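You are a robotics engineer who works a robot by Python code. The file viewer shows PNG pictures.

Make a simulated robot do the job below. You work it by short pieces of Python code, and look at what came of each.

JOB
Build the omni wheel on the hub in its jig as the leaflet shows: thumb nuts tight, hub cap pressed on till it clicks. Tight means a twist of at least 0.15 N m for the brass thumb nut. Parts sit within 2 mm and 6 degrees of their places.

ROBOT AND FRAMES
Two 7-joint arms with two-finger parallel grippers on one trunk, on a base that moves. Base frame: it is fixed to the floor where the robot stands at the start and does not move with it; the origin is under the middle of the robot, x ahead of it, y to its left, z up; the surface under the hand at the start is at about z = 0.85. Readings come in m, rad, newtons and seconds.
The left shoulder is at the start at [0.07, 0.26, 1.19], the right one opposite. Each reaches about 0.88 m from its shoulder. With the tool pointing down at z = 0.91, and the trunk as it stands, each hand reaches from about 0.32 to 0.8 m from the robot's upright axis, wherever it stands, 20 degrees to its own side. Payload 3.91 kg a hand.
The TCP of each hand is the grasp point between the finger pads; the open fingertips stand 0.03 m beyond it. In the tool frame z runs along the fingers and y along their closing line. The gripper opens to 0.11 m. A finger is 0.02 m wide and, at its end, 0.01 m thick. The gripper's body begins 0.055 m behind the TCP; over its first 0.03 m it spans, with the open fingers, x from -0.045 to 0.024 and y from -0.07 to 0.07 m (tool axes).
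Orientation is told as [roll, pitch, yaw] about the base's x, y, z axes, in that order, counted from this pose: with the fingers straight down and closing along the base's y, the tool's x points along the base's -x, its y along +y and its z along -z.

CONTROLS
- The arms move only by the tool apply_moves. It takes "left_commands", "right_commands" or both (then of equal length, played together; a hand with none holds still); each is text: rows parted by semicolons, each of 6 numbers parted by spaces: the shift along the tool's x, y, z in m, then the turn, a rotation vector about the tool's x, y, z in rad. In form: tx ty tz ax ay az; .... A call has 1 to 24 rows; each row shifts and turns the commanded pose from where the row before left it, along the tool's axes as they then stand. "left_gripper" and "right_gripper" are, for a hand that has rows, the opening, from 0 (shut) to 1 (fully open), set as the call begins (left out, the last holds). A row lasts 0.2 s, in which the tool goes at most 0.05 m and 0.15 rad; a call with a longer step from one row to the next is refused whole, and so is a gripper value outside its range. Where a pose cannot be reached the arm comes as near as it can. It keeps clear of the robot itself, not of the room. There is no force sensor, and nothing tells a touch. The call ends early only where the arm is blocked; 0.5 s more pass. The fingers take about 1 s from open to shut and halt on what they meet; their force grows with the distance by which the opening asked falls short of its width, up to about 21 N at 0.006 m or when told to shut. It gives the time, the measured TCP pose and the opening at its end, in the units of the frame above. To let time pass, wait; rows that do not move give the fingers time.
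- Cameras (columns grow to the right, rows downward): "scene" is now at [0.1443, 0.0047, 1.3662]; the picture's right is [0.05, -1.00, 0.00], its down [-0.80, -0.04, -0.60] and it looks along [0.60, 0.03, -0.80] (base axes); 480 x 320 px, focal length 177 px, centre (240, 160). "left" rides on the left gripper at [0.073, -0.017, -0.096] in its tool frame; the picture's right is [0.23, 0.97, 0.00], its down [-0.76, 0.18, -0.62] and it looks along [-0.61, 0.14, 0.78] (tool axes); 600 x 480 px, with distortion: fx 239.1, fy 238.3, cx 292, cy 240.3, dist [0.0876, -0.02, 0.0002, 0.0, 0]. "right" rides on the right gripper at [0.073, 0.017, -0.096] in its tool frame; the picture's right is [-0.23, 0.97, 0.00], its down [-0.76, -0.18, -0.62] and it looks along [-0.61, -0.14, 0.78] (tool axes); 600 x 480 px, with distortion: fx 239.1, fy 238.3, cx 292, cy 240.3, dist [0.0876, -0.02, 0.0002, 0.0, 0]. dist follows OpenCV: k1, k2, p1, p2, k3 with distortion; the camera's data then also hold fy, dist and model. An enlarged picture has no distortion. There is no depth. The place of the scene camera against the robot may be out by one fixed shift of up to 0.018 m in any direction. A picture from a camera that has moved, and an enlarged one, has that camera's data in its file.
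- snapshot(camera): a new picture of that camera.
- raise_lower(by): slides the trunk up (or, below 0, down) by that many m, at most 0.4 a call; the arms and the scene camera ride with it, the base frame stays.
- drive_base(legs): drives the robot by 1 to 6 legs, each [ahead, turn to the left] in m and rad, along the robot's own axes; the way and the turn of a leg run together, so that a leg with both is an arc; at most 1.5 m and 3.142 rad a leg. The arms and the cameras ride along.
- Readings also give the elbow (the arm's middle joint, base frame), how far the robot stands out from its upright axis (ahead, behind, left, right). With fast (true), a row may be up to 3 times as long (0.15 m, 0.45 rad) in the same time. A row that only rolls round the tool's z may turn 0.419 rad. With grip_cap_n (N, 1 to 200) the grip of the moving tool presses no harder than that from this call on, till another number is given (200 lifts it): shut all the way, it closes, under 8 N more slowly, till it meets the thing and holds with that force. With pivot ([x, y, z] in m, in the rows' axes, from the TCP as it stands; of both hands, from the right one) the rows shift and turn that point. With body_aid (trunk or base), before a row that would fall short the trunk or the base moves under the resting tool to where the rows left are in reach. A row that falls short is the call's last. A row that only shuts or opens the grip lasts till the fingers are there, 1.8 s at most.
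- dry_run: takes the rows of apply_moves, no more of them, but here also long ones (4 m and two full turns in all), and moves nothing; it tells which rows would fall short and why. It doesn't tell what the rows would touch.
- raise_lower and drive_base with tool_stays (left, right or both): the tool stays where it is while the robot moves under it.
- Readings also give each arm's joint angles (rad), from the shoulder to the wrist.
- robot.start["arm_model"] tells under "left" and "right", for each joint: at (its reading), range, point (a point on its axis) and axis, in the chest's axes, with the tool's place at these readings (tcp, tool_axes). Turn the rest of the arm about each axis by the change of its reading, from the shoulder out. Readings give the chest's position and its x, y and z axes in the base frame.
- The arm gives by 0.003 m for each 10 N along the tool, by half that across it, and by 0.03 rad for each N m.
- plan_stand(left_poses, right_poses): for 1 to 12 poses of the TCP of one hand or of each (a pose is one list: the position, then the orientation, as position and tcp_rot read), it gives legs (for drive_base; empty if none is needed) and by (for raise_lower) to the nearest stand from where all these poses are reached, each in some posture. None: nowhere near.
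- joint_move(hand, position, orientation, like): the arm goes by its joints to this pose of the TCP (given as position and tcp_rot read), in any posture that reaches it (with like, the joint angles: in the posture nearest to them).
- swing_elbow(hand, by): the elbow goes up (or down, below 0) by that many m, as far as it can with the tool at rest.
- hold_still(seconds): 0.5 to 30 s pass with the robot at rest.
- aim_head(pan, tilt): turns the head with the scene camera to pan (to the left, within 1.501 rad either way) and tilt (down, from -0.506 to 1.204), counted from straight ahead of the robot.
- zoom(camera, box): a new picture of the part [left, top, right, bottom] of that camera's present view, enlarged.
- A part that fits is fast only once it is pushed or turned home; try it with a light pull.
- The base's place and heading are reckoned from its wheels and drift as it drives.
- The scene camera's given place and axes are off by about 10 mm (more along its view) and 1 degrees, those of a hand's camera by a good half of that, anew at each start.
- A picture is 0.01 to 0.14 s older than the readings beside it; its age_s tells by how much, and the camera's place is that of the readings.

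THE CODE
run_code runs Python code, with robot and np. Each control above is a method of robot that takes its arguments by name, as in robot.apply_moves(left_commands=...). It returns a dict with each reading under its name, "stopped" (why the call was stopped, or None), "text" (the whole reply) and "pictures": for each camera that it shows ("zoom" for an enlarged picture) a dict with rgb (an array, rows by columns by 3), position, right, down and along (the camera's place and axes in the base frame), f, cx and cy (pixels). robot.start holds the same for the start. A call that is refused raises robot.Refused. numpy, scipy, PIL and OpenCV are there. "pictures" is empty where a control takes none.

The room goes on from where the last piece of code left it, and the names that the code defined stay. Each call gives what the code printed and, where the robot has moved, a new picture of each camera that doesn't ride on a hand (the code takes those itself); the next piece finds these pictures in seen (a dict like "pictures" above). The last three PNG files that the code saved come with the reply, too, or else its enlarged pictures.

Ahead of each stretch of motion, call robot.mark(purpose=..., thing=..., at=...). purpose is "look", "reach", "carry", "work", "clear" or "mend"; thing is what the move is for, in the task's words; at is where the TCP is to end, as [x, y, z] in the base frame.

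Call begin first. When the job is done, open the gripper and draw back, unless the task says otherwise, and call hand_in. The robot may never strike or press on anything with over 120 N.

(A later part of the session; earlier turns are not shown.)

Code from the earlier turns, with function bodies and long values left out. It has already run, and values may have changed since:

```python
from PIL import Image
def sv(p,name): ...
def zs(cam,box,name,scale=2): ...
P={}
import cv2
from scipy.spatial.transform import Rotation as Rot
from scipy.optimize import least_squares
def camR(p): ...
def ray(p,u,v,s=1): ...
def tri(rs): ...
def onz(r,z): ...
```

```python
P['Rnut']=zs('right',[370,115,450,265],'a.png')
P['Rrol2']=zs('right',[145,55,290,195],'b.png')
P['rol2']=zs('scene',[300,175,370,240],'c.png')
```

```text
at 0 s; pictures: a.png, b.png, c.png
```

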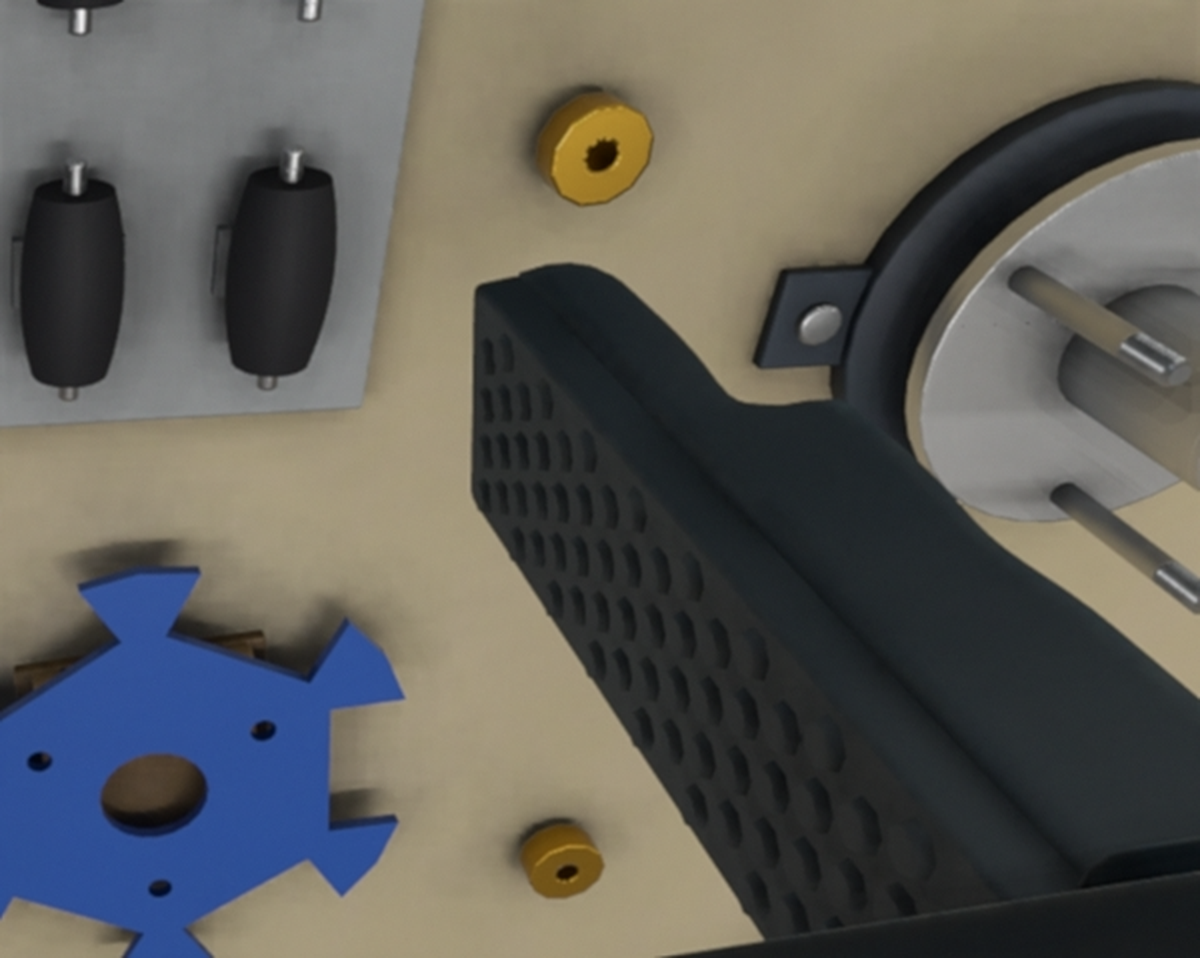

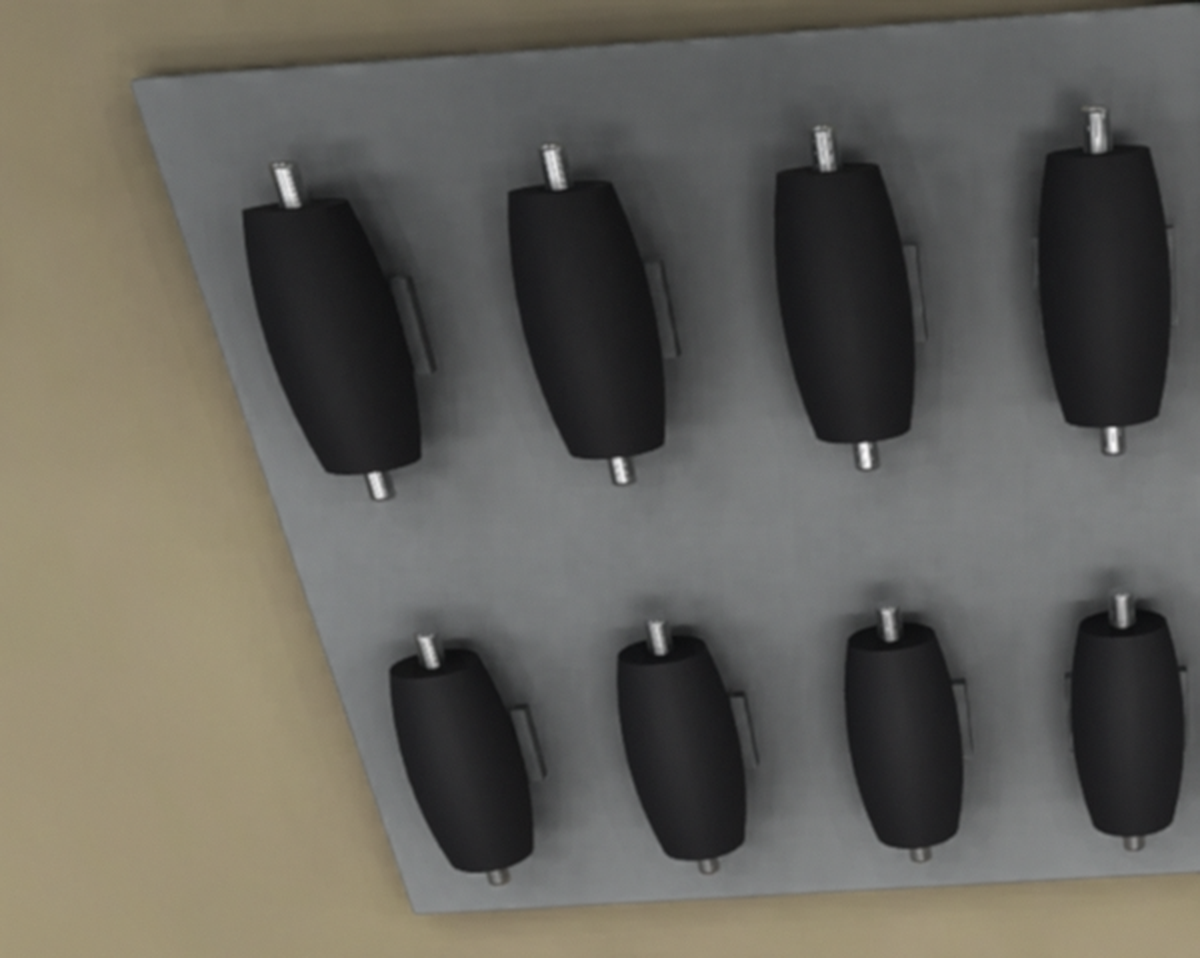

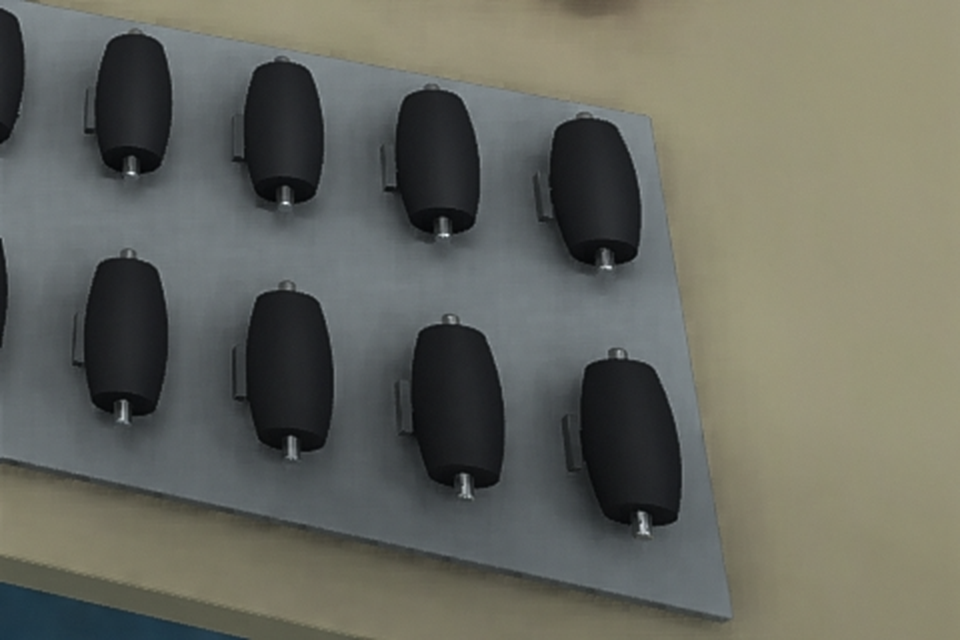

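```python
def zs2(cam,boxes,name,scale=1):
    ps=[robot.zoom(camera=cam,box=b)['pictures']['zoom'] for b in boxes]
    im=Image.fromarray(np.concatenate([p['rgb'] for p in ps],1)); 
    if scale!=1: im=im.resize((im.width*scale,im.height*scale),Image.LANCZOS)
    im.save(name); return ps
def bright(name,g=0.55):
    a=np.asarray(Image.open(name))/255.; Image.fromarray((255*a**g).astype(np.uint8)).save(name)
P['Lf1'],P['Lf2']=zs2('left',[[130,150,230,230],[365,195,465,275]],'a.png'); bright('a.png')
P['Rf1'],P['Rf2']=zs2('right',[[135,195,235,275],[365,145,465,225]],'b.png'); bright('b.png')
for k in ['Lf1','Lf2','Rf1','Rf2']: print(k,{a:b for a,b in P[k].items() if a in('f','cx','cy')},P[k]['rgb'].shape)
```

```text
Lf1 {'f': 1447.7, 'cx': 958.9, 'cy': 539.4} (479, 600, 3)
Lf2 {'f': 1439.4, 'cx': -419.3, 'cy': 270.9} (479, 600, 3)
Rf1 {'f': 1436.6, 'cx': 926.9, 'cy': 270.8} (479, 600, 3)
Rf2 {'f': 1450.5, 'cx': -422.6, 'cy': 568.5} (479, 600, 3)
at 0 s; pictures: a.png, b.png
```

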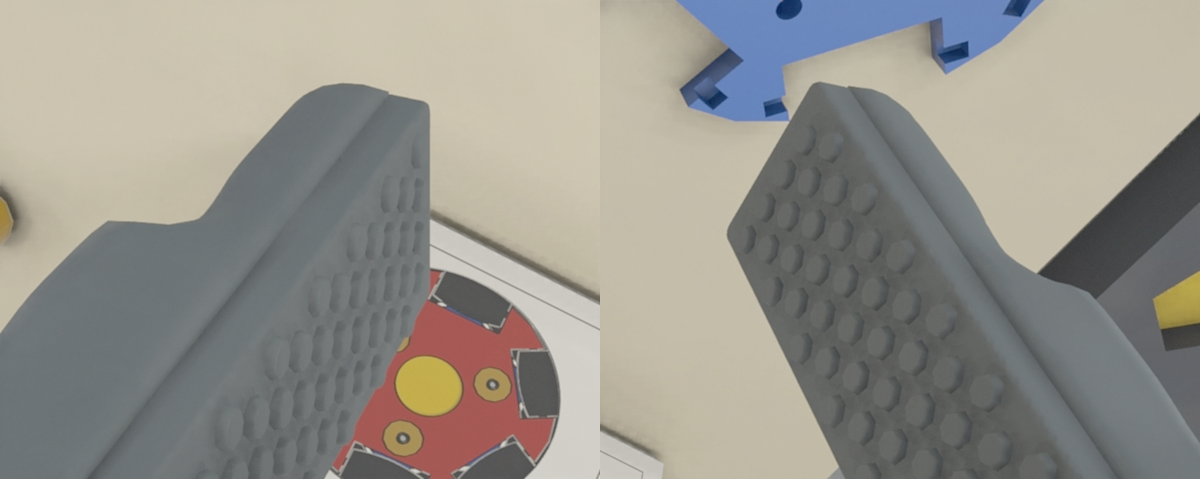

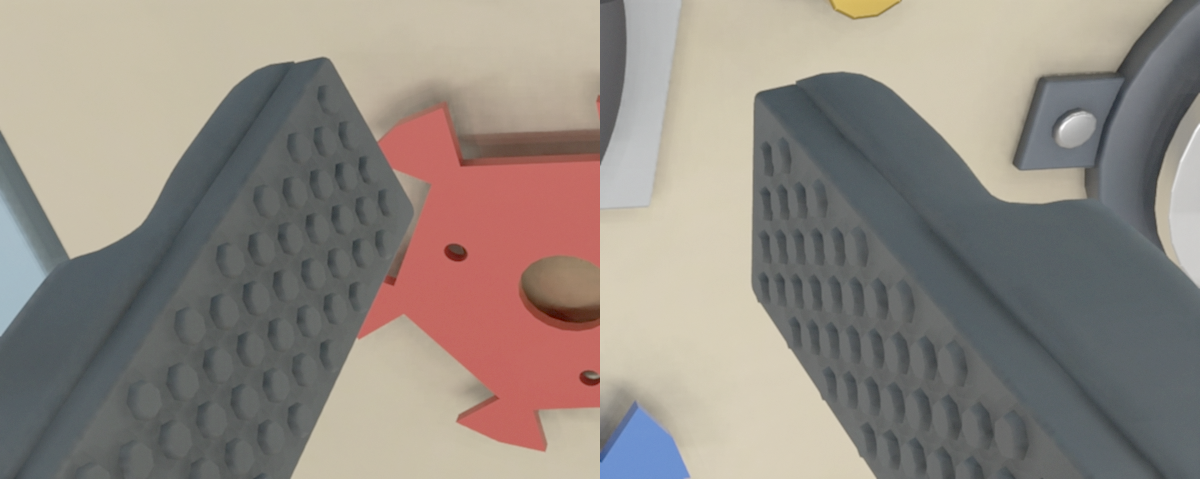

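```python
s=robot.snapshot(camera='left'); print(s['text']); print({k:v for k,v in s.items() if k not in('pictures','text')}); print({k:v for k,v in s['pictures']['left'].items() if k!='rgb'})
s=robot.zoom(camera='right',box=[0,0,300,240]); print(s['text']); print({k:v for k,v in s.items() if k not in('pictures','text')})
print(robot.start['text'])
print(robot.dry_run(left_commands='0 0 0.2 0 0 0'))
```

```text
taken
{'stopped': None, 'taken': ''}
{'position': array([0.4557, 0.3335, 1.2228]), 'right': array([-0.2278,  0.9737, -0.0009]), 'down': array([0.762 , 0.1788, 0.6225]), 'along': array([ 0.6063,  0.1412, -0.7826]), 'f': 239.1, 'cx': 292.0, 'cy': 240.3, 'fy': 238.3, 'dist': array([ 0.0876, -0.02  ,  0.0002,  0.    ,  0.    ]), 'model': 'radial', 'age_s': 0.055}
2.11 times; it has an f, cx and cy of its own
{'stopped': None, '2.11 times; it has an f, cx and cy of its own': ''}
clock: 0.0
left_position: [0.527, 0.349, 1.1289]
left_tcp_rot: [0.0, 0.0, 0.0]
left_grip_width: 0.1103
left_joint angles: [2.306, 0.656, -2.138, 1.644, -1.459, 0.553, 2.426]
left_elbow: [0.3187, 0.4693, 1.3918]
right_position: [0.3587, -0.1457, 1.1247]
right_tcp_rot: [0.002, -0.002, 0.0]
right_grip_width: 0.1099
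right_joint angles: [2.286, 0.436, -1.663, 2.337, -1.244, 0.607, -2.74]
right_elbow: [0.3412, -0.3898, 1.4204]
trunk travel left (down, up): [-0.7, 0.24]
robot x, y, heading: [-0.0007, -0.0002, 0.004]
stands out: [0.582, 0.284, 0.553, 0.459]
chest position: [-0.0006, 0.0003, 1.1903]
chest axes: [[1.0, 0.0, -0.0002], [0.0, 1.0, -0.0001], [0.0002, 0.0001, 1.0]]
head pan, tilt: [0.049, 0.923]
{'stopped': None, 'text': 'every row is in reach', 'every row is in reach': '', 'pictures': {}}
at 0 s; pictures: scene, 033_zoom.png
```

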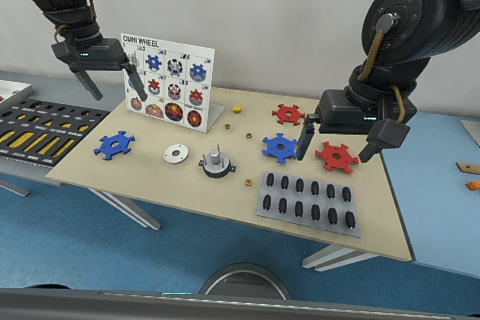

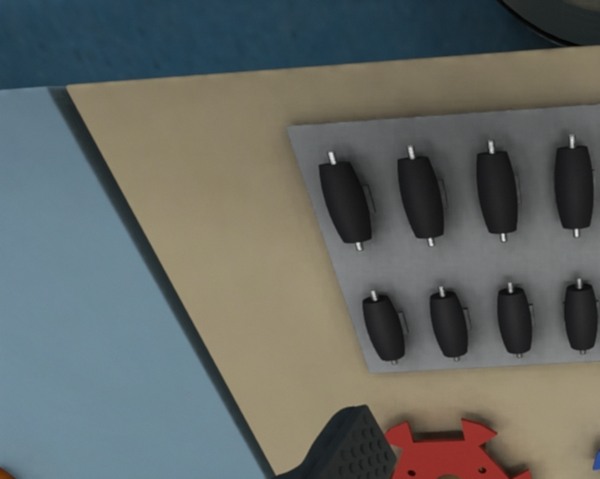

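```python
R0=np.diag([-1.,1,-1])
def rpyR(r): return Rot.from_euler('xyz',r).as_matrix()@R0
def mkT(p,R):
    T=np.eye(4);T[:3,:3]=R;T[:3,3]=p;return T
def expT(x): return mkT(x[:3],Rot.from_rotvec(x[3:6]).as_matrix())
inv=np.linalg.inv
def toolT(r,h): return mkT(r[h+'_position'],rpyR(r[h+'_tcp_rot']))
def camT(p): return mkT(p['position'],camR(p))
MN={}
for h,k,y in [('left','Lhub',-0.017),('right','Rhub',0.017)]:
    M=inv(toolT(robot.start,h))@camT(P[k]); print(h,M[:3,3]); M[:3,3]=[0.073,y,-0.096]; MN[h]=M
ST={'S0':dict(cam='scene',T=camT(P['hub'])),'L0':dict(cam='left',T=toolT(robot.start,'left')),'R0':dict(cam='right',T=toolT(robot.start,'right'))}
OBS=[]  # station, point, x/z, y/z, sigma
def ob(st,pic,pts,s=2,sig=1.0):
    p=P[pic] if isinstance(pic,str) else pic
    for n,(u,v) in pts.items(): OBS.append((st,n,(u/s-p['cx'])/p['f'],(v/s-p['cy'])/p['f'],sig/p['f']))
ob('S0','b1',dict(b1h1=(520,230),b1h2=(337,367),b1h3=(554,363),b1c0=(382,239),b1c1=(524,189),b1c2=(565,188),b1c3=(663,237),b1c4=(671,263),b1c5=(616,373),b1c6=(582,402),b1c7=(416,464),b1c8=(369,465),b1c9=(274,406),b1c10=(268,380),b1c11=(333,268)))
ob('L0','Lb1',dict(b1h1=(483,733),b1h2=(792,475),b1h3=(440,419),b1c0=(718,749),b1c1=(473,823),b1c2=(412,814),b1c3=(260,680),b1c4=(250,624),b1c5=(343,379),b1c6=(402,322),b1c7=(686,221),b1c8=(758,233),b1c9=(906,404),b1c10=(904,470),b1c11=(778,702)))
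ob('S0','sp',dict(sph1=(524,190),sph2=(281,352),sph3=(553,403)))
ob('L0','Lsp',dict(sph1=(464,773),sph2=(801,475),sph3=(332,258)))
ob('S0','nut',dict(n3=(230,395),n2=(538,523)))
ob('L0','Lnut',dict(n3=(978,759),n2=(208,316)))
ob('R0','Rnut',dict(n2=(567,872),n1=(602,155)))
ob('S0','hub',dict(n1=(877,597),stA=(485,114),stB=(299,252),stC=(540,296),shaft=(444,226),scR=(676,424),scL=(276,349)))
ob('L0','Lhub',dict(stB=(480,107),stA=(226,523),shaft=(197,160),scL=(1008,390)))
ob('R0','Rhub',dict(stA=(712,815),stB=(1124,474),stC=(669,500),shaft=(811,597),scR=(182,434)))
ob('S0','rol',dict(trFL=(230,65),trNL=(137,578)))
ob('S0','rol2',dict(trFR=(651,117),trNR=(731,616)))
ob('R0','Rrol',dict(trFL=(884,881)))
ob('R0','Rrol2',dict(trNR=(134,80),trFR=(414,912)))
ob('S0','b2',dict(b2h1=(452,188),b2h2=(321,348),b2h3=(594,370)))
ob('S0','r2',dict(r2h1=(446,211),r2h2=(323,360),r2h3=(608,410)))
ob('R0','Rpl',dict(b2h1=(904,592),b2h2=(998,448),b2h3=(795,476),r2h1=(292,615),r2h2=(359,484),r2h3=(160,491)))
FOB=[]  # cam, sx, sy, gap, x/z,y/z
def fob(cam,pic,sy,gap,near,far):
    p=P[pic]
    for sx,q in((1,near),(-1,far)):
        if q: FOB.append((cam,sx,sy,gap,(q[0]-p['cx'])/p['f'],(q[1]-p['cy'])/p['f']))
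fob('left','Lf1',-1,0.11,(429,102),(430,290)); fob('left','Lf2',1,0.11,(219,79),(125,234))
fob('right','Rf1',-1,0.11,(327,55),(415,211)); fob('right','Rf2',1,0.11,(154,95),(152,292))
LEV=['b1','sph','n','st','tr','b2h','r2h']
def BA(verbose=True):
    global MO,SC,PT,FP
    names=sorted({o[1] for o in OBS}); sts=list(ST)
    names=[n for n in names if len({o[0] for o in OBS if o[1]==n})>1 or any(n.startswith(g) for g in LEV)]
    obs=[o for o in OBS if o[1] in names]
    X0=[]
    for n in names:
        rs=[]
        for st,m,a,b,s in obs:
            if m==n:
                T=ST[st]['T']@(MN[ST[st]['cam']] if ST[st]['cam']!='scene' else np.eye(4)); d=T[:3,:3]@[a,b,1]; rs.append((T[:3,3],d/np.linalg.norm(d)))
        X0.append(tri(rs)[0] if len(rs)>1 else onz(rs[0],0.87))
    cams=['scene','left','right']; ns=len(sts)
    si=np.array([sts.index(o[0]) for o in obs]); pi=np.array([names.index(o[1]) for o in obs]); uv=np.array([o[2:4] for o in obs]); sg=np.array([o[4] for o in obs])
    def unpack(x):
        MO={c:(MN[c] if c!='scene' else np.eye(4))@expT(x[6*i:6*i+6]) for i,c in enumerate(cams)}
        SC={s:ST[s]['T']@expT(x[21+6*i:27+6*i]) for i,s in enumerate(sts)}
        return MO,SC,x[21+6*ns:].reshape(-1,3)
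    def res(x):
        MO,SC,X=unpack(x)
        Ti=np.array([inv(SC[s]@MO[ST[s]['cam']]) for s in sts])
        Y=np.einsum('nij,nj->ni',Ti[si,:3,:3],X[pi])+Ti[si,:3,3]
        r=[((Y[:,:2]/Y[:,2:]-uv)/sg[:,None]).ravel()]
        for c,sx,sy,g,a,b in FOB:
            Y=inv(MO[c])@[sx*x[18],sy*(g/2+x[19]),x[20],1]; r.append((Y[:2]/Y[2]-[a,b])*1440/2.5)
        r.append((x[18:21]-[0.01,0,0.03])/[0.002,0.0007,0.002])
        r.append(x[0:6]/[0.012,0.012,0.015,0.015,0.015,0.015])
        for i in(1,2): r.append(x[6*i:6*i+6]/[0.004,0.004,0.005,0.007,0.007,0.007])
        for i,s in enumerate(sts): r.append(x[21+6*i:27+6*i]/np.array([0.0006]*3+[0.0012]*3))
        for g in LEV:
            ix=[i for i,n in enumerate(names) if n.startswith(g)]
            if len(ix)>1: r.append((X[ix,2]-X[ix,2].mean())/0.0001)
        return np.concatenate(r)
    x0=np.concatenate([np.zeros(18),[0.01,0,0.03],np.zeros(6*ns),np.ravel(X0)])
    o=least_squares(res,x0,x_scale=0.001,loss='soft_l1',f_scale=2)
    MO,SC,X=unpack(o.x); PT=dict(zip(names,X)); FP=o.x[18:21]
    if verbose:
        C=np.sqrt(np.diag(inv(o.jac.T@o.jac)))
        print('cost',o.cost,len(o.fun)-len(o.x)); 
        for i,c in enumerate(cams): print(c,o.x[6*i:6*i+6]*1000,'+-',C[6*i:6*i+6]*1000)
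        print('finger',FP)
        for i,s in enumerate(sts): print(s,o.x[21+6*i:27+6*i]*1000)
        for k,ob_ in enumerate(obs):
            if np.abs(o.fun[2*k:2*k+2]).max()>2: print('out',ob_[:2],o.fun[2*k:2*k+2])
        print('fing res',o.fun[2*len(obs):2*len(obs)+2*len(FOB)])
        for i,n in enumerate(names):
            if 'b1c' not in n: print(n,X[i],C[21+6*ns+3*i:24+6*ns+3*i]*1000)
BA()
```

```text
left [ 0.0713 -0.0155 -0.0939]
right [ 0.0732  0.0172 -0.0953]
cost 21.567752262442205 93
scene [-10.558    2.362   -6.4156  -1.5861 -12.4495  -0.0936] +- [1.7072 2.1668 2.2152 3.6092 2.4789 2.0408]
left [-6.2876  0.9715  5.8436 -4.2324  0.8634  4.1334] +- [0.4855 1.2553 2.0827 4.5802 2.889  1.7914]
right [ 2.2754  4.1363  6.6563  0.5766  1.0631 -2.127 ] +- [0.559  1.2051 2.0675 3.6319 3.3183 1.7064]
finger [0.0096 0.0004 0.0294]
S0 [-0.0242  0.0059 -0.01   -0.0101 -0.0734 -0.0006]
L0 [-0.0103 -0.0161  0.1139 -0.2164 -0.0104  0.0331]
R0 [-0.0018 -0.0073 -0.1094  0.0122  0.0697 -0.0327]
out ('S0', 'b1c0') [-4.4786  1.0699]
fing res [ 0.275  -0.8722 -0.3218  0.9787 -0.8265  0.4616  0.8483 -0.4378  0.2082  0.1085 -0.0601 -0.051   0.142  -0.0356 -0.2681 -0.0126]
b1h1 [0.6118 0.539  0.8589] [2.0304 1.9331 3.1214]
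b1h2 [0.5556 0.5663 0.8589] [1.7873 2.0262 3.1213]
b1h3 [0.5601 0.5038 0.8589] [1.7732 1.6819 3.1207]
b2h1 [ 0.6209 -0.1088  0.8672] [2.4396 1.1866 3.1898]
b2h2 [ 0.5684 -0.0746  0.8672] [2.1554 1.0892 3.1892]
b2h3 [ 0.5649 -0.1367  0.8672] [2.1636 1.221  3.1898]
n1 [0.4305 0.0085 0.8644] [1.3481 0.9424 2.902 ]
n2 [0.645  0.012  0.8645] [2.0583 1.0212 2.9035]
n3 [0.6938 0.1039 0.8645] [2.2586 0.9178 2.9021]
r2h1 [ 0.585  -0.3103  0.8664] [4.7466 3.5112 5.8006]
r2h2 [ 0.5374 -0.2696  0.8664] [4.1561 3.0254 5.7997]
r2h3 [ 0.5259 -0.3312  0.8664] [4.0498 3.73   5.8005]
scL [0.5049 0.1792 0.858 ] [1.6168 0.8768 2.8892]
scR [0.4858 0.0649 0.857 ] [1.704  1.085  3.1273]
shaft [0.495  0.1213 0.9283] [1.4162 0.8346 2.6562]
sph1 [0.575  0.2746 0.8621] [1.7192 0.9058 2.783 ]
sph2 [0.5272 0.3146 0.8621] [1.5785 0.9318 2.7833]
sph3 [0.5165 0.253  0.8621] [1.5632 0.8565 2.7827]
stA [0.5305 0.1154 0.9315] [1.4762 0.8391 2.6541]
stB [0.4826 0.1554 0.9315] [1.373  0.8294 2.6539]
stC [0.4719 0.0939 0.9315] [1.3621 0.776  2.6544]
trFL [ 0.4828 -0.0423  0.8554] [1.739  1.0628 3.119 ]
trFR [ 0.4335 -0.3276  0.8554] [1.6588 1.8722 3.1208]
trNL [ 0.3252 -0.0151  0.8554] [1.4135 1.1538 3.1208]
trNR [ 0.2769 -0.2996  0.8554] [1.3526 1.632  3.1195]
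at 0 s; pictures: none, as the robot has not moved
```

```python
def CT(st): return SC[st]@MO[ST[st]['cam']]
def rayc(st,pic,u,v,s=2):
    p=P[pic] if isinstance(pic,str) else pic
    T=CT(st); d=T[:3,:3]@[(u/s-p['cx'])/p['f'],(v/s-p['cy'])/p['f'],1]; return T[:3,3],d/np.linalg.norm(d)
def zat(r,xy):
    o,d=r; t=np.dot(np.array(xy)-o[:2],d[:2])/np.dot(d[:2],d[:2]); return o[2]+t*d[2]
c=np.mean([PT['b1h%d'%i] for i in(1,2,3)],0); print('b1',c)
ang=lambda v:np.degrees(np.arctan2(v[1],v[0]))
for g,ns_ in [('b1',['b1h1','b1h2','b1h3']),('sp',['sph1','sph2','sph3']),('hub',['stA','stB','stC']),('b2',['b2h1','b2h2','b2h3']),('r2',['r2h1','r2h2','r2h3'])]:
    cc=np.mean([PT[n] for n in ns_],0); print(g,cc,[(round(np.linalg.norm(PT[n]-cc)*1000,2),round(ang(PT[n]-cc),2)) for n in ns_])
a0=np.radians(np.mean([ang(PT['b1h1']-c),ang(PT['b1h2']-c)-120,ang(PT['b1h3']-c)+120]))
def loc(X):
    v=X-c; th=np.arctan2(v[1],v[0])-a0; k=np.floor(th/(np.pi/3)); t=th-k*np.pi/3-np.pi/6; r=np.hypot(*v[:2]); return int(k),round(1000*r*np.cos(t),2),round(1000*r*np.sin(t),2),round(1000*r,2)
for i in range(12): print(loc(PT['b1c%d'%i]))
for n,q in dict(tip=(872,126),tip2=(1018,486),tip3=(175,756),tip4=(725,834),apex=(1036,395),apex2=(400,908),s1=(727,103),s2=(727,138),s3=(684,152),s4=(681,116),t1=(830,121),t2=(795,151),t3=(816,178),t4=(853,146),bore1=(600,462),bore2=(545,632),bore3=(478,570),bore4=(664,520)).items(): print(n,loc(onz(rayc('L0','Lb1',*q),c[2])))
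print('b1 bottom',zat(rayc('S0','b1',751,281),onz(rayc('S0','b1',744,250),c[2])[:2]), zat(rayc('S0','b1',428,484),PT['b1c7'][:2]),zat(rayc('L0','Lb1',663,206),PT['b1c7'][:2]))
print('stud base',zat(rayc('S0','hub',331,374),PT['stB'][:2]),zat(rayc('S0','hub',557,416),PT['stC'][:2]),zat(rayc('R0','Rhub',456,373),PT['stC'][:2]),zat(rayc('R0','Rhub',851,352),PT['stB'][:2]))
cs=np.mean([PT['sph%d'%i] for i in(1,2,3)],0)
for q in [(197,430),(500,111),(580,853),(864,520),(417,490),(651,520),(520,380),(550,638),(774,475),(828,475)]: print('sp r',np.linalg.norm(onz(rayc('L0','Lsp',*q),cs[2])-cs)*1000, np.linalg.norm(onz(rayc('L0','Lsp',*q),cs[2])-PT['sph2'])*1000)
for q in [(552,160),(653,140),(590,205)]: print('nut r',np.linalg.norm(onz(rayc('R0','Rnut',*q),PT['n1'][2])-PT['n1'])*1000)
for nm,a,b in [('n0',('rol',257,529),('Rrol',868,74)),('n1',('rol',446,570),('Rrol',575,94)),('n2',('rol',640,612),('Rrol',287,114)),('n5',('rol2',643,531),('Rrol2',283,165)),('f0',('rol',297,255),('Rrol',807,592)),('f1',('rol',471,288),('Rrol',558,607)),('f5',('rol2',606,267),('Rrol2',427,638))]:
    print(nm,*tri([rayc('S0',*a),rayc('R0',*b)]))
for q in [(345,244),(569,264),(458,379)]: print('r1',onz(rayc('S0','r1',*q),c[2]))
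print('cap',onz(rayc('S0','nut',370,143),0.867),onz(rayc('S0','nut',312,155),0.865),onz(rayc('S0','nut',429,155),0.865))
```

```text
b1 [0.5758 0.5364 0.8589]
b1 [0.5758 0.5364 0.8589] [(np.float64(36.08), np.float64(4.15)), (np.float64(36.15), np.float64(124.06)), (np.float64(36.16), np.float64(-115.81))]
sp [0.5396 0.2807 0.8621] [(np.float64(35.96), np.float64(-9.87)), (np.float64(36.05), np.float64(110.05)), (np.float64(36.05), np.float64(-129.78))]
hub [0.495  0.1216 0.9315] [(np.float64(36.04), np.float64(-9.79)), (np.float64(36.05), np.float64(110.14)), (np.float64(36.08), np.float64(-129.81))]
b2 [ 0.5847 -0.1067  0.8672] [(np.float64(36.2), np.float64(-3.37)), (np.float64(36.01), np.float64(116.88)), (np.float64(35.97), np.float64(-123.51))]
r2 [ 0.5495 -0.3037  0.8664] [(np.float64(36.16), np.float64(-10.49)), (np.float64(36.13), np.float64(109.45)), (np.float64(36.18), np.float64(-130.57))]
(0, np.float64(50.06), np.float64(21.16), np.float64(54.35))
(0, np.float64(49.91), np.float64(-21.9), np.float64(54.5))
(-1, np.float64(50.0), np.float64(21.66), np.float64(54.49))
(-1, np.float64(49.92), np.float64(-22.19), np.float64(54.63))
(-2, np.float64(49.91), np.float64(21.9), np.float64(54.51))
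(-2, np.float64(50.01), np.float64(-21.97), np.float64(54.63))
(-3, np.float64(50.06), np.float64(22.04), np.float64(54.69))
(-3, np.float64(49.94), np.float64(-21.74), np.float64(54.47))
(2, np.float64(50.02), np.float64(21.72), np.float64(54.53))
(2, np.float64(49.77), np.float64(-21.64), np.float64(54.27))
(1, np.float64(49.52), np.float64(21.86), np.float64(54.13))
(1, np.float64(50.17), np.float64(-21.92), np.float64(54.75))
tip (2, np.float64(69.8), np.float64(22.36), np.float64(73.3))
tip2 (1, np.float64(70.05), np.float64(22.17), np.float64(73.47))
tip3 (-1, np.float64(69.7), np.float64(-22.34), np.float64(73.19))
tip4 (0, np.float64(69.57), np.float64(22.02), np.float64(72.97))
apex (1, np.float64(64.18), np.float64(37.03), np.float64(74.09))
apex2 (-1, np.float64(64.5), np.float64(36.9), np.float64(74.31))
s1 (-3, np.float64(65.76), np.float64(-28.68), np.float64(71.74))
s2 (-3, np.float64(60.47), np.float64(-28.44), np.float64(66.82))
s3 (-3, np.float64(60.73), np.float64(-22.14), np.float64(64.64))
s4 (-3, np.float64(66.35), np.float64(-22.03), np.float64(69.91))
t1 (2, np.float64(66.15), np.float64(28.03), np.float64(71.85))
t2 (2, np.float64(60.37), np.float64(28.3), np.float64(66.68))
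t3 (2, np.float64(60.22), np.float64(22.17), np.float64(64.17))
t4 (2, np.float64(66.39), np.float64(21.98), np.float64(69.94))
bore1 (-3, np.float64(14.16), np.float64(-5.98), np.float64(15.37))
bore2 (0, np.float64(14.56), np.float64(-5.66), np.float64(15.62))
bore3 (-2, np.float64(14.18), np.float64(6.2), np.float64(15.48))
bore4 (1, np.float64(13.52), np.float64(7.3), np.float64(15.36))
b1 bottom 0.8476923448704456 0.8506862094686622 0.8504039163149284
stud base 0.8795635145410987 0.879654906588379 0.8807835241082922 0.8801520504139674
sp r 43.877107813184196 78.75450135474581
sp r 43.90350248743191 52.40032337743682
sp r 44.236461898642496 59.695699517860476
sp r 43.9232039028164 9.735429564627406
sp r 15.386889441575596 50.9664389801295
sp r 15.52529248195767 20.975548271555507
sp r 15.350661180385432 37.31571755349915
sp r 15.472617234367469 40.690832328855436
sp r 32.53693956687353 3.546082111102327
sp r 39.61230594558056 3.583747550819807
nut r 10.775162260826644
nut r 10.54172669138539
nut r 10.749940214009571
n0 [ 0.3341 -0.0442  0.8695] [np.float64(0.1), np.float64(0.1)]
n1 [ 0.3261 -0.0904  0.8694] [np.float64(0.1), np.float64(0.1)]
n2 [ 0.3181 -0.1364  0.8696] [np.float64(0.0), np.float64(0.0)]
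n5 [ 0.294  -0.2741  0.871 ] [np.float64(0.1), np.float64(0.1)]
f0 [ 0.4138 -0.0577  0.8663] [np.float64(0.3), np.float64(0.3)]
f1 [ 0.4059 -0.1042  0.8665] [np.float64(0.2), np.float64(0.2)]
f5 [ 0.3738 -0.2896  0.8673] [np.float64(0.1), np.float64(0.1)]
r1 [ 0.8142 -0.1314  0.8589]
r1 [ 0.8079 -0.1937  0.8589]
r1 [ 0.7569 -0.1572  0.8589]
cap [0.8105 0.0705 0.867 ] [0.8063 0.0888 0.865 ] [0.8079 0.0514 0.865 ]
at 0 s; pictures: none, as the robot has not moved
```

```python
from scipy.ndimage import map_coordinates, gaussian_filter, gaussian_filter1d
def proj(T,p,X):
    Y=(np.atleast_2d(X)-T[:3,3])@T[:3,:3]
    return Y[:,:2]/Y[:,2:]*p['f']+[p['cx'],p['cy']]
def seg(a,b,n,m=0.12):
    a=np.array(a,float);b=np.array(b,float);t=np.linspace(m,1-m,n)[:,None]; d=(b-a)/np.linalg.norm(b-a)
    return np.hstack([a+t*(b-a),np.tile(d,(n,1))])
def circ(c,r,n,a0=0,a1=2*np.pi):
    t=a0+(a1-a0)*(np.arange(n)+.5)/n; z=0*t
    return np.hstack([np.array(c)+r*np.stack([np.cos(t),np.sin(t),z],1),np.stack([-np.sin(t),np.cos(t),z],1)])
def Rz(a): return Rot.from_rotvec([0,0,a]).as_matrix()
def rotp(A,R): return np.hstack([A[:,:3]@R.T,A[:,3:]@R.T])
def xf(T,A): return np.hstack([A[:,:3]@T[:3,:3].T+T[:3,3],A[:,3:]@T[:3,:3].T])
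G=dict(ap=0.05,pw=0.022,tip=0.0699,Ro=0.0741,bore=0.0154,hole=0.0032,Rs=0.036,spR=0.044,sphole=0.00355,flR=0.046,flz=-0.0515,shz=-0.0032,shr=0.015,shtop=0.0135,str=0.0025,sttop=0.0017)
def holes(g,r): return [circ([g['Rs']*np.cos(a),g['Rs']*np.sin(a),0],r,12) for a in np.radians([0,120,240])]
def plate(red,groove):
    def f(g,cam=None):
        L=[]
        for s in(1,-1):
            L.append(seg([g['ap'],s*g['pw'],0],[0.060 if groove else g['tip'],s*g['pw'],0],3 if groove else 6,0.2))
            L.append(seg([g['tip'],s*g['pw'],0],[g['Ro']*np.cos(np.pi/6),s*g['Ro']*0.5,0],5,0.2))
        L.append(seg([g['ap'],-g['pw'],0],[g['ap'],g['pw'],0],12,0.06)); L=np.vstack(L)
        return np.vstack([rotp(L,Rz(np.radians(60*k+(0 if red else 30)))) for k in range(6)]+[circ([0,0,0],g['bore'],36)]+holes(g,g['hole']))
    return f
def spacer(g,cam=None): return np.vstack([circ([0,0,0],g['spR'],72),circ([0,0,0],g['bore'],36)]+holes(g,g['sphole']))
def cylsil(c,r,z0,z1,cam,n):
    v=np.array(cam[:2])-c[:2]; D=np.linalg.norm(v); a=np.arctan2(v[1],v[0]); b=np.arccos(min(r/D,1))
    return np.vstack([seg([c[0]+r*np.cos(a+s*b),c[1]+r*np.sin(a+s*b),z0],[c[0]+r*np.cos(a+s*b),c[1]+r*np.sin(a+s*b),z1],n,0.05) for s in(1,-1)])
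def hubm(depth=0.045,flange=True):
    def f(g,cam):
        L=[circ([0,0,g['shz']],g['shtop'],36),cylsil(np.zeros(2),g['shr'],g['shz']-0.003,-depth,cam,10)]+holes(g,g['sttop'])
        for a in np.radians([0,120,240]): L.append(cylsil(g['Rs']*np.array([np.cos(a),np.sin(a)]),g['str'],-0.002,-depth,cam,10))
        if flange: L.append(circ([0,0,g['flz']],g['flR'],60))
        return np.vstack(L)
    return f
def smooth(p):
    if 'sm' not in p: p['sm']=gaussian_filter(np.sqrt(p['rgb'].astype(np.float32))*16,(0.7,0.7,0))
    return p['sm']
def findedges(p,T,A,srch,thr=2.0):
    u=proj(T,p,A[:,:3]); t=proj(T,p,A[:,:3]+1e-4*A[:,3:])-u; t/=np.linalg.norm(t,axis=1)[:,None]+1e-12; n=np.stack([-t[:,1],t[:,0]],1)
    S=np.arange(-srch-1,srch+1.01,0.25); im=smooth(p); H,W=im.shape[:2]
    prof=0
    for k in(-1,0,1):
        q=u[:,None]+S[None,:,None]*n[:,None]+k*t[:,None]-0.5
        prof=prof+np.stack([map_coordinates(im[...,c],[q[...,1],q[...,0]],order=1,mode='nearest') for c in range(3)],-1)/3
    g=np.linalg.norm(gaussian_filter1d(prof,2,axis=1,order=1,mode='nearest'),axis=2)*4
    pk=(g[:,1:-1]>=g[:,:-2])&(g[:,1:-1]>g[:,2:])&(g[:,1:-1]>thr)
    sc=np.where(pk,np.sqrt(g[:,1:-1])*np.exp(-0.5*(S[1:-1]/(0.6*srch))**2),0); i=sc.argmax(1)+1; r=np.arange(len(A))
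    a,b,c=g[r,i-1],g[r,i],g[r,i+1]; d=S[i]+0.25*0.5*(a-c)/(a-2*b+c-1e-9)
    ok=(sc.max(1)>0)&(u[:,0]>3)&(u[:,0]<W-3)&(u[:,1]>3)&(u[:,1]<H-3)&(np.abs(d)<srch+1)
    return u+d[:,None]*n,n,ok
def yT(x,y,z,yaw): return mkT([x,y,z],Rz(yaw))
def fit(model,T0,views,free=(0,1,2,5),gfree=(),srch=(6,3,2),prior=None,verbose=True,g0=None):
    # views: (pic,Tcam); the pose is changed by a shift in base axes and a turn about its own origin
    g=dict(g0 or G); free=list(free); x=np.zeros(len(free)+len(gfree)); gb=dict(g)
    def un(x):
        d=np.zeros(6); d[free]=x[:len(free)]; gg=dict(gb)
        for k,v in zip(gfree,x[len(free):]): gg[k]=gb[k]+v
        return mkT(T0[:3,3]+d[:3],Rot.from_rotvec(d[3:]).as_matrix()@T0[:3,:3]),gg,d
    def pts(T,gg,Tc): return xf(T,model(gg,(inv(T)@Tc)[:3,3]))
    for s in srch:
        T,gg,_=un(x); E=[findedges(p,Tc,pts(T,gg,Tc),s) for p,Tc in views]
        def res(x):
            T,gg,d=un(x); r=[((proj(Tc,p,pts(T,gg,Tc)[:,:3])-e)*n).sum(1)[ok] for (p,Tc),(e,n,ok) in zip(views,E)]
            if prior is not None: r.append(d/np.array(prior)*0.3)
            return np.concatenate(r)
        o=least_squares(res,x,x_scale=0.001,loss='cauchy',f_scale=max(0.35,s/6)); x=o.x
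    T,gg,d=un(x)
    if verbose: print(' fit pos',T[:3,3],'rpy deg',np.degrees(Rot.from_matrix(T[:3,:3]).as_euler('xyz')).round(2),'n',len(o.fun),'inl',int((np.abs(o.fun)<0.7).sum()),'med %.2f'%np.median(np.abs(o.fun)),{k:round(float(gg[k])*1000,2) for k in gfree})
    return T,gg
def draw(items,name,scale=2,gamma=0.8):
    # items: list of (pic,Tcam,[(model,T,g)])
    ims=[]
    for p,Tc,ms in items:
        im=cv2.resize((255*(p['rgb']/255.)**gamma).astype(np.uint8),None,fx=scale,fy=scale,interpolation=cv2.INTER_CUBIC)
        for k,(m,T,g) in enumerate(ms):
            A=xf(T,m(g or G,(inv(T)@Tc)[:3,3]))
            for u in proj(Tc,p,A[:,:3])*scale-0.5:
                if np.abs(u).max()<5000: cv2.circle(im,(int(round(u[0]*16)),int(round(u[1]*16))),20,[(0,255,0),(255,0,255),(255,255,0),(0,255,255)][k%4],-1,cv2.LINE_AA,4)
        ims.append(im)
    H=max(i.shape[0] for i in ims)
    Image.fromarray(np.concatenate([np.pad(i,((0,H-i.shape[0]),(0,0),(0,0))) for i in ims],1)).save(name)
OB={}
mB1=plate(0,1);mB2=plate(0,0);mR1=plate(1,1);mR2=plate(1,0);mH=hubm()
V=[(P['b1'],CT('S0')),(P['Lb1'],CT('L0'))]
OB['b1'],g=fit(mB1,yT(*c,np.radians(4.13)),V,gfree=('ap','pw','tip','Ro','bore','hole'),srch=(3,2,2))
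for k in('ap','pw','tip','Ro','bore','hole'): G[k]=g[k]
V=[(P['hub'],CT('S0')),(P['Lhub'],CT('L0')),(P['Rhub'],CT('R0'))]
OB['hub'],g=fit(mH,yT(0.495,0.1216,0.9315,np.radians(-9.8)),V,gfree=('flR','flz','shz','shr','shtop','str','sttop'),srch=(5,3,2,2))
draw([(P['Rhub'],CT('R0'),[(mH,OB['hub'],g)])],'a.png')
gh=g
OB['sp'],g=fit(spacer,yT(*cs,np.radians(-9.87)),[(P['sp'],CT('S0')),(P['Lsp'],CT('L0'))],gfree=('spR','sphole','bore'),srch=(3,2,2))
OB['b2'],g=fit(mB2,yT(0.5847,-0.1067,0.8672,np.radians(-3.3)),[(P['b2'],CT('S0')),(P['Rpl'],CT('R0'))],gfree=('hole','bore'),srch=(3,2,2))
OB['r2'],g=fit(mR2,yT(0.5495,-0.3037,0.8672,np.radians(-10.5)),[(P['r2'],CT('S0')),(P['Rpl'],CT('R0'))],gfree=('hole','bore'),srch=(3,2,2))
OB['r1'],g=fit(mR1,yT(0.793,-0.1608,0.8589,np.radians(54.2)),[(P['r1'],CT('S0'))],free=(0,1,5),srch=(3,2,2))
print('cover thickness',OB['b2'][2,3]-zat(rayc('S0','b2',390,551),onz(rayc('S0','b2',390,541),OB['b2'][2,3])[:2]))
for q in [(126,110),(206,133),(121,33),(215,49)]: print(onz(rayc('S0',robot.start['pictures']['scene'],*q,1),0.851))
```

```text
fit pos [0.5759 0.5363 0.8589] rpy deg [0.   0.   4.09] n 480 inl 450 med 0.17 {'ap': 49.74, 'pw': 22.01, 'tip': 70.09, 'Ro': 74.32, 'bore': 15.42, 'hole': 3.42}
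 fit pos [0.4953 0.1216 0.932 ] rpy deg [ 0.    0.   -9.81] n 551 inl 307 med 0.59 {'flR': 45.47, 'flz': -55.8, 'shz': -4.07, 'shr': 14.79, 'shtop': 13.41, 'str': 2.8, 'sttop': 1.9}
 fit pos [0.5397 0.2808 0.8617] rpy deg [ 0.    0.   -9.82] n 288 inl 285 med 0.13 {'spR': 44.03, 'sphole': 3.51, 'bore': 15.41}
 fit pos [ 0.5848 -0.1068  0.867 ] rpy deg [ 0.    0.   -3.24] n 543 inl 485 med 0.27 {'hole': 3.37, 'bore': 15.29}
 fit pos [ 0.5494 -0.3038  0.8661] rpy deg [  0.     0.   -10.41] n 546 inl 471 med 0.24 {'hole': 3.44, 'bore': 15.39}
 fit pos [ 0.7925 -0.1608  0.8589] rpy deg [ 0.    0.   54.33] n 240 inl 231 med 0.15 {}
cover thickness 0.0034915971650338884
[0.7946 0.5935 0.851 ]
[0.6605 0.1909 0.851 ]
[1.7635 1.0761 0.851 ]
[1.4822 0.2701 0.851 ]
at 0 s; pictures: a.png
```

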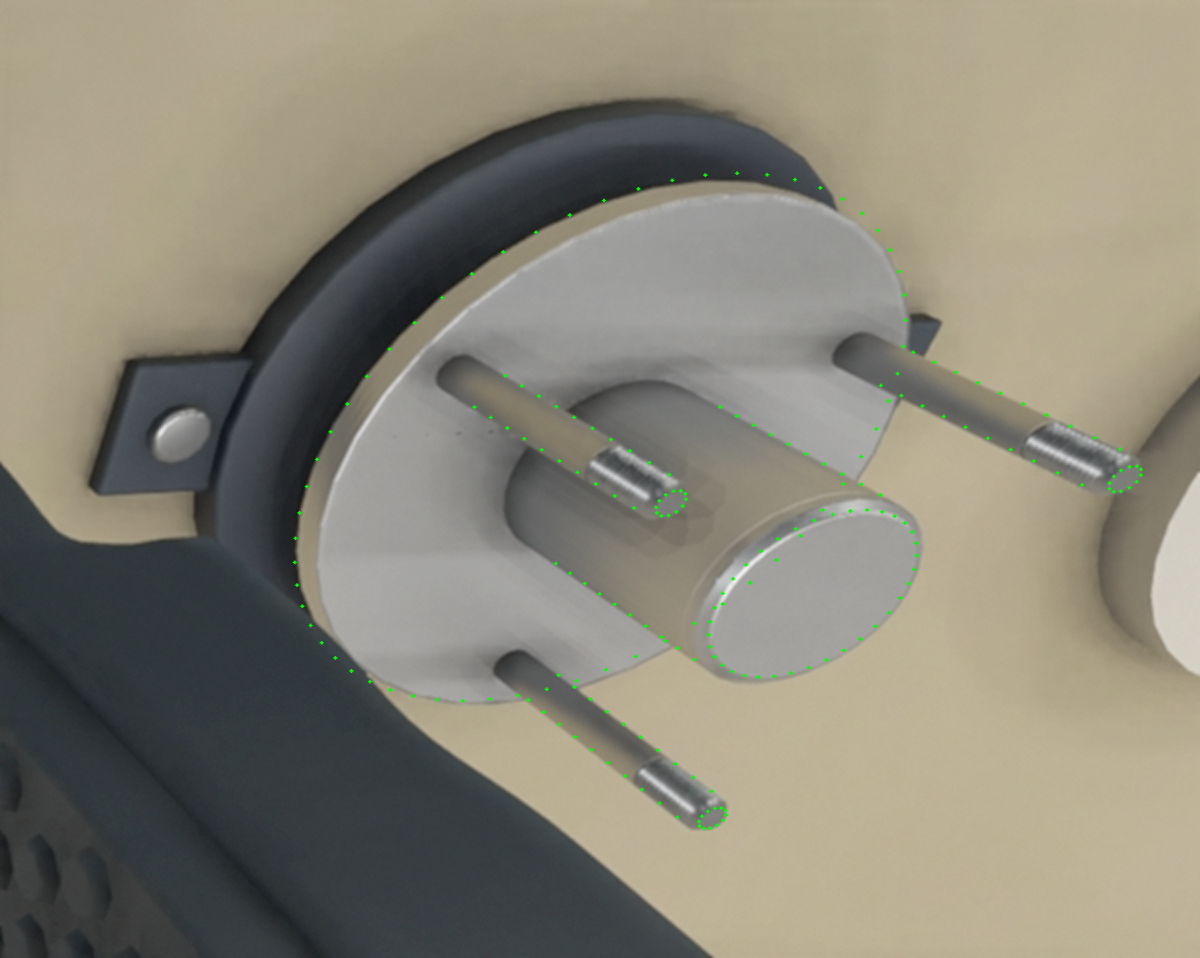

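```python
G.update(ap=0.0499,pw=0.022,tip=0.0701,Ro=0.0743,bore=0.0154,hole=0.00343,sphole=0.0035,flR=0.044,flz=-0.052,shz=-0.004,shr=0.0149,shtop=0.0135,str=0.0028,sttop=0.0018)
OB['hub'],g=fit(mH,yT(0.4952,0.1216,0.9317,np.radians(-9.8)),V,gfree=('flR','flz','shz','shr','shtop','str','sttop'),srch=(2.5,2,1.5))
for k in('flR','flz','shz','shr','shtop','str','sttop'): G[k]=g[k]
def keypts(pre,kind):
    K={}
    for i,a in enumerate(np.radians([0,120,240])): K[(pre+'h%d'%(i+1)) if kind!='hub' else 'st'+'ABC'[i]]=[0.036*np.cos(a),0.036*np.sin(a),0]
    if kind=='plate':
        for i,a in enumerate(np.radians([60,180,300])): K[pre+'hx%d'%i]=[0.065*np.cos(a),0.065*np.sin(a),0]
    return K
def addobs(st,p,model,T,pre,kind,sig=0.3,srch=(3,2,1.5),Tc=None):
    Tc=CT(st) if Tc is None else Tc
    T1,_=fit(model,T,[(p,Tc)],free=range(6),srch=srch,prior=[0.01]*3+[0.02]*3)
    K=keypts(pre,kind)
    OBS[:]=[o for o in OBS if not(o[0]==st and o[1] in K)]
    ob(st,p,{n:proj(Tc,p,(T1@[*x,1])[:3])[0] for n,x in K.items()},1,sig)
    return T1
OBS[:]=[o for o in OBS if 'b1c' not in o[1]]
for st,k,m,o_,kind in [('S0','b1',mB1,'b1','plate'),('L0','Lb1',mB1,'b1','plate'),('S0','sp',spacer,'sp','sp'),('L0','Lsp',spacer,'sp','sp'),('S0','b2',mB2,'b2','plate'),('R0','Rpl',mB2,'b2','plate'),('S0','r2',mR2,'r2','plate'),('R0','Rpl',mR2,'r2','plate'),('S0','hub',mH,'hub','hub'),('R0','Rhub',mH,'hub','hub')]:
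    addobs(st,P[k],m,OB[o_],o_,kind)
BA()

from scipy.spatial.transform import Slerp
CMD={'left':mkT([0.5272,0.3492,1.1285],R0),'right':mkT([0.3581,-0.1456,1.1248],rpyR([0.001,-0.001,0]))}
LAST=robot.start; LOG=[]
def pose(x,y,z,yaw): return mkT([x,y,z],Rz(np.radians(yaw))@R0)
def path(T0,Ts,v=0.04,w=0.14,blend=0.03,ramp=2.0,nmin=1):
    K=[T0]+list(Ts); ds=[max(np.linalg.norm(b[:3,3]-a[:3,3])/v,Rot.from_matrix(a[:3,:3].T@b[:3,:3]).magnitude()/w,1e-6) for a,b in zip(K,K[1:])]
    S=np.concatenate([[0],np.cumsum(ds)]); L=S[-1]; sl=Slerp(S,Rot.from_matrix([k[:3,:3] for k in K])); Pp=np.array([k[:3,3] for k in K])
    def at(s):
        p=np.array([np.interp(s,S,Pp[:,j]) for j in range(3)])
        for i in range(1,len(K)-1):
            b=min(blend/v,ds[i-1]/2,ds[i]/2)
            if abs(s-S[i])<b:
                A=np.array([np.interp(S[i]-b,S,Pp[:,j]) for j in range(3)]);B=np.array([np.interp(S[i]+b,S,Pp[:,j]) for j in range(3)]);t=(s-S[i]+b)/(2*b)
                p=(1-t)**2*A+2*t*(1-t)*Pp[i]+t*t*B
        return mkT(p,sl(min(s,L)).as_matrix())
    n=max(nmin,int(np.ceil(L+min(ramp,L))) if L>0.3 else 1)
    i=np.arange(n)+0.5; sp=np.minimum(1,np.minimum(i,n-i)/ramp); s=np.cumsum(sp)/sp.sum()*L
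    return [at(x) for x in s]
def rows(T0,Ts):
    out=[];T=T0.copy()
    for K in Ts:
        D=inv(T)@K; r=np.round(np.concatenate([D[:3,3],Rot.from_matrix(D[:3,:3]).as_rotvec()]),6); out.append(' '.join('%.6f'%x for x in r)); T=T@expT(r)
    return out,T
def report(r,hs):
    for h in hs:
        Tm=toolT(r,h); print(h,'t',r['clock'],'pos',np.array(r[h+'_position']),'rot',r[h+'_tcp_rot'],'grip',r[h+'_grip_width'],'| err mm',((Tm[:3,3]-CMD[h][:3,3])*1000).round(1),'mrad',(Rot.from_matrix(Tm[:3,:3]@CMD[h][:3,:3].T).as_rotvec()*1000).round(0),'q',r[h+'_joint angles'],'stop',r['stopped'])
def play(plans,grips={},quiet=False,**kw):
    global LAST
    n=max(len(p) for p in plans.values()); plans={h:list(p)+[p[-1]]*(n-len(p)) for h,p in plans.items()}
    nc=int(np.ceil(n/24)); cuts=np.linspace(0,n,nc+1).round().astype(int)
    for a,b in zip(cuts,cuts[1:]):
        args=dict(kw); new={}
        for h,p in plans.items():
            rr,new[h]=rows(CMD[h],p[a:b]); args[h+'_commands']='; '.join(rr)
            if grips.get(h) is not None: args[h+'_gripper']=float(np.clip(grips[h]/0.11,0,1))
        r=robot.apply_moves(**args); CMD.update(new); LAST=r; LOG.append((r,{h:CMD[h].copy() for h in CMD}))
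        if r['stopped']: print(r['text']); raise RuntimeError('stopped')
    if not quiet: report(r,plans)
    return r
def go(h,Ts,grip=None,kw={},quiet=False,**k): return play({h:path(CMD[h],Ts,**k)},{h:grip},quiet=quiet,**kw)
def grip(h,wd,**kw): return play({h:[CMD[h]]},{h:wd},**kw)
def dry(h,Ts,T0=None):
    rr,_=rows(CMD[h],Ts); return robot.dry_run(**{h+'_commands':'; '.join(rr)})['text']
print(dry('left',[pose(0.576,0.536,0.93,4.1),pose(0.576,0.536,0.882,4.1),pose(0.576,0.536,0.98,4.1),pose(0.495,0.1216,0.98,-9.8),pose(0.495,0.1216,0.91,-9.8)]))
print(dry('right',[pose(0.79,-0.16,0.93,-6),pose(0.79,-0.16,0.882,-6),pose(0.8,0.07,0.89,0),pose(0.32,-0.28,0.89,-10),pose(0.36,-0.05,0.89,-10),pose(0.495,0.1216,0.98,-9.8),pose(0.495,0.185,0.92,-9.8),pose(0.55,0.14,0.92,50),pose(0.44,0.14,0.92,-70)]))
```

```text
fit pos [0.4952 0.1217 0.932 ] rpy deg [ 0.    0.   -9.77] n 550 inl 330 med 0.52 {'flR': 43.89, 'flz': -51.98, 'shz': -4.02, 'shr': 14.93, 'shtop': 13.43, 'str': 2.93, 'sttop': 1.9}
 fit pos [0.5768 0.5376 0.8577] rpy deg [-0.01 -0.01  4.19] n 246 inl 241 med 0.15 {}
 fit pos [0.5759 0.5363 0.8589] rpy deg [-0.03  0.03  4.06] n 246 inl 237 med 0.25 {}
 fit pos [0.54   0.2811 0.8612] rpy deg [ 0.04 -0.05 -9.68] n 150 inl 149 med 0.07 {}
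 fit pos [0.5397 0.2808 0.8622] rpy deg [ 0.05  0.06 -9.85] n 150 inl 149 med 0.08 {}
 fit pos [ 0.586  -0.1072  0.8655] rpy deg [-0.04 -0.03 -3.26] n 273 inl 263 med 0.16 {}
 fit pos [ 0.5858 -0.1066  0.8661] rpy deg [-0.07 -0.08 -3.26] n 282 inl 253 med 0.20 {}
 fit pos [ 0.5497 -0.3041  0.8657] rpy deg [  0.04   0.02 -10.39] n 282 inl 270 med 0.19 {}
 fit pos [ 0.5496 -0.3036  0.8665] rpy deg [  0.03  -0.06 -10.35] n 273 inl 247 med 0.21 {}
 fit pos [0.4953 0.1219 0.9315] rpy deg [-0.18  0.6  -9.79] n 211 inl 183 med 0.19 {}
 fit pos [0.4956 0.1218 0.9317] rpy deg [-0.06 -0.12 -9.81] n 209 inl 170 med 0.26 {}
cost 11.550414910847072 87
scene [-10.2617   2.3195  -6.4468  -0.7111 -12.9788   0.3439] +- [1.1656 1.6182 2.1211 2.4507 2.0045 1.7754]
left [-6.4895  0.8017  5.7806 -5.5884  2.2337  3.0812] +- [0.3965 1.1814 2.0831 3.1737 2.3153 1.5912]
right [ 2.1889  4.0916  6.5694  0.1191  1.5156 -1.4268] +- [0.3666 1.1632 2.0665 2.6127 2.1351 1.4343]
finger [0.0096 0.0005 0.0294]
S0 [-0.0236  0.0058 -0.0101 -0.0045 -0.0761  0.0022]
L0 [-0.0819 -0.0424  0.0664 -0.093  -0.0524 -0.2866]
R0 [ 0.0699  0.0195 -0.0619 -0.0928  0.0579  0.1262]
fing res [ 0.3868 -1.1797 -0.3314  0.7093 -0.8156  0.7436  0.7229 -0.2587  0.2091  0.2641 -0.0147  0.0867  0.1139 -0.1331 -0.2873 -0.1214]
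b1h1 [0.6113 0.5383 0.8605] [1.6089 1.3811 2.6767]
b1h2 [0.5553 0.5653 0.8605] [1.4832 1.4374 2.6766]
b1h3 [0.5599 0.5033 0.8605] [1.4625 1.236  2.6743]
b1hx0 [0.6037 0.5939 0.8605] [1.6166 1.5719 2.6783]
b1hx1 [0.5109 0.5309 0.8605] [1.3841 1.3005 2.6737]
b1hx2 [0.6119 0.4821 0.8605] [1.5847 1.2025 2.6744]
b2h1 [ 0.6202 -0.1086  0.8682] [1.5504 0.818  2.6178]
b2h2 [ 0.5682 -0.0746  0.8682] [1.4085 0.7508 2.617 ]
b2h3 [ 0.5647 -0.1365  0.8682] [1.4237 0.8295 2.6178]
b2hx0 [ 0.6199 -0.0525  0.8682] [1.5305 0.7579 2.6173]
b2hx1 [ 0.5197 -0.1029  0.8682] [1.3135 0.7632 2.617 ]
b2hx2 [ 0.6135 -0.1644  0.8682] [1.5572 0.9025 2.6181]
n1 [0.4308 0.0088 0.8644] [1.1982 0.7319 2.6508]
n2 [0.6461 0.0122 0.8644] [1.616  0.8149 2.6497]
n3 [0.6948 0.1041 0.8644] [1.7539 0.7957 2.6506]
r2h1 [ 0.584  -0.3093  0.8677] [1.9218 1.4241 3.0048]
r2h2 [ 0.5366 -0.2691  0.8677] [1.7299 1.2552 3.0038]
r2h3 [ 0.5254 -0.3301  0.8677] [1.7214 1.4752 3.0052]
r2hx0 [ 0.5907 -0.2536  0.8677] [1.9221 1.2264 3.0033]
r2hx1 [ 0.4849 -0.2912  0.8677] [1.5681 1.3163 3.0039]
r2hx2 [ 0.5703 -0.3638  0.8677] [1.8979 1.6237 3.0055]
scL [0.5055 0.1793 0.8583] [1.3384 0.745  2.6937]
scR [0.4858 0.0648 0.8577] [1.5004 0.9077 2.9244]
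shaft [0.4956 0.1215 0.9284] [1.2174 0.6224 2.4978]
sph1 [0.5756 0.2748 0.8622] [1.4192 0.7645 2.5707]
sph2 [0.5277 0.3147 0.8622] [1.3321 0.7928 2.571 ]
sph3 [0.5171 0.2532 0.8622] [1.311  0.716  2.5695]
stA [0.5312 0.1158 0.932 ] [1.2686 0.6018 2.4858]
stB [0.4833 0.1557 0.932 ] [1.1895 0.6182 2.4833]
stC [0.4727 0.0942 0.932 ] [1.1685 0.5691 2.483 ]
trFL [ 0.4825 -0.0423  0.8567] [1.5393 0.8071 2.9303]
trFR [ 0.433  -0.3267  0.8567] [1.5103 1.4704 2.9317]
trNL [ 0.3253 -0.015   0.8567] [1.2788 0.8659 2.932 ]
trNR [ 0.2769 -0.2987  0.8567] [1.2107 1.3109 2.9304]
every row is in reach
right hand would fall short: row 1, 2, 3, 4, 5, 7, 8, 9 (row 1: joint 3, 7 at its end (1 is at the shoulder); short by 0.314 m and 0.07 rad; another posture of the arm reaches the last pose; with body_aid the robot looks for a place from which the rows are in reach)
at 0 s; pictures: scene
```

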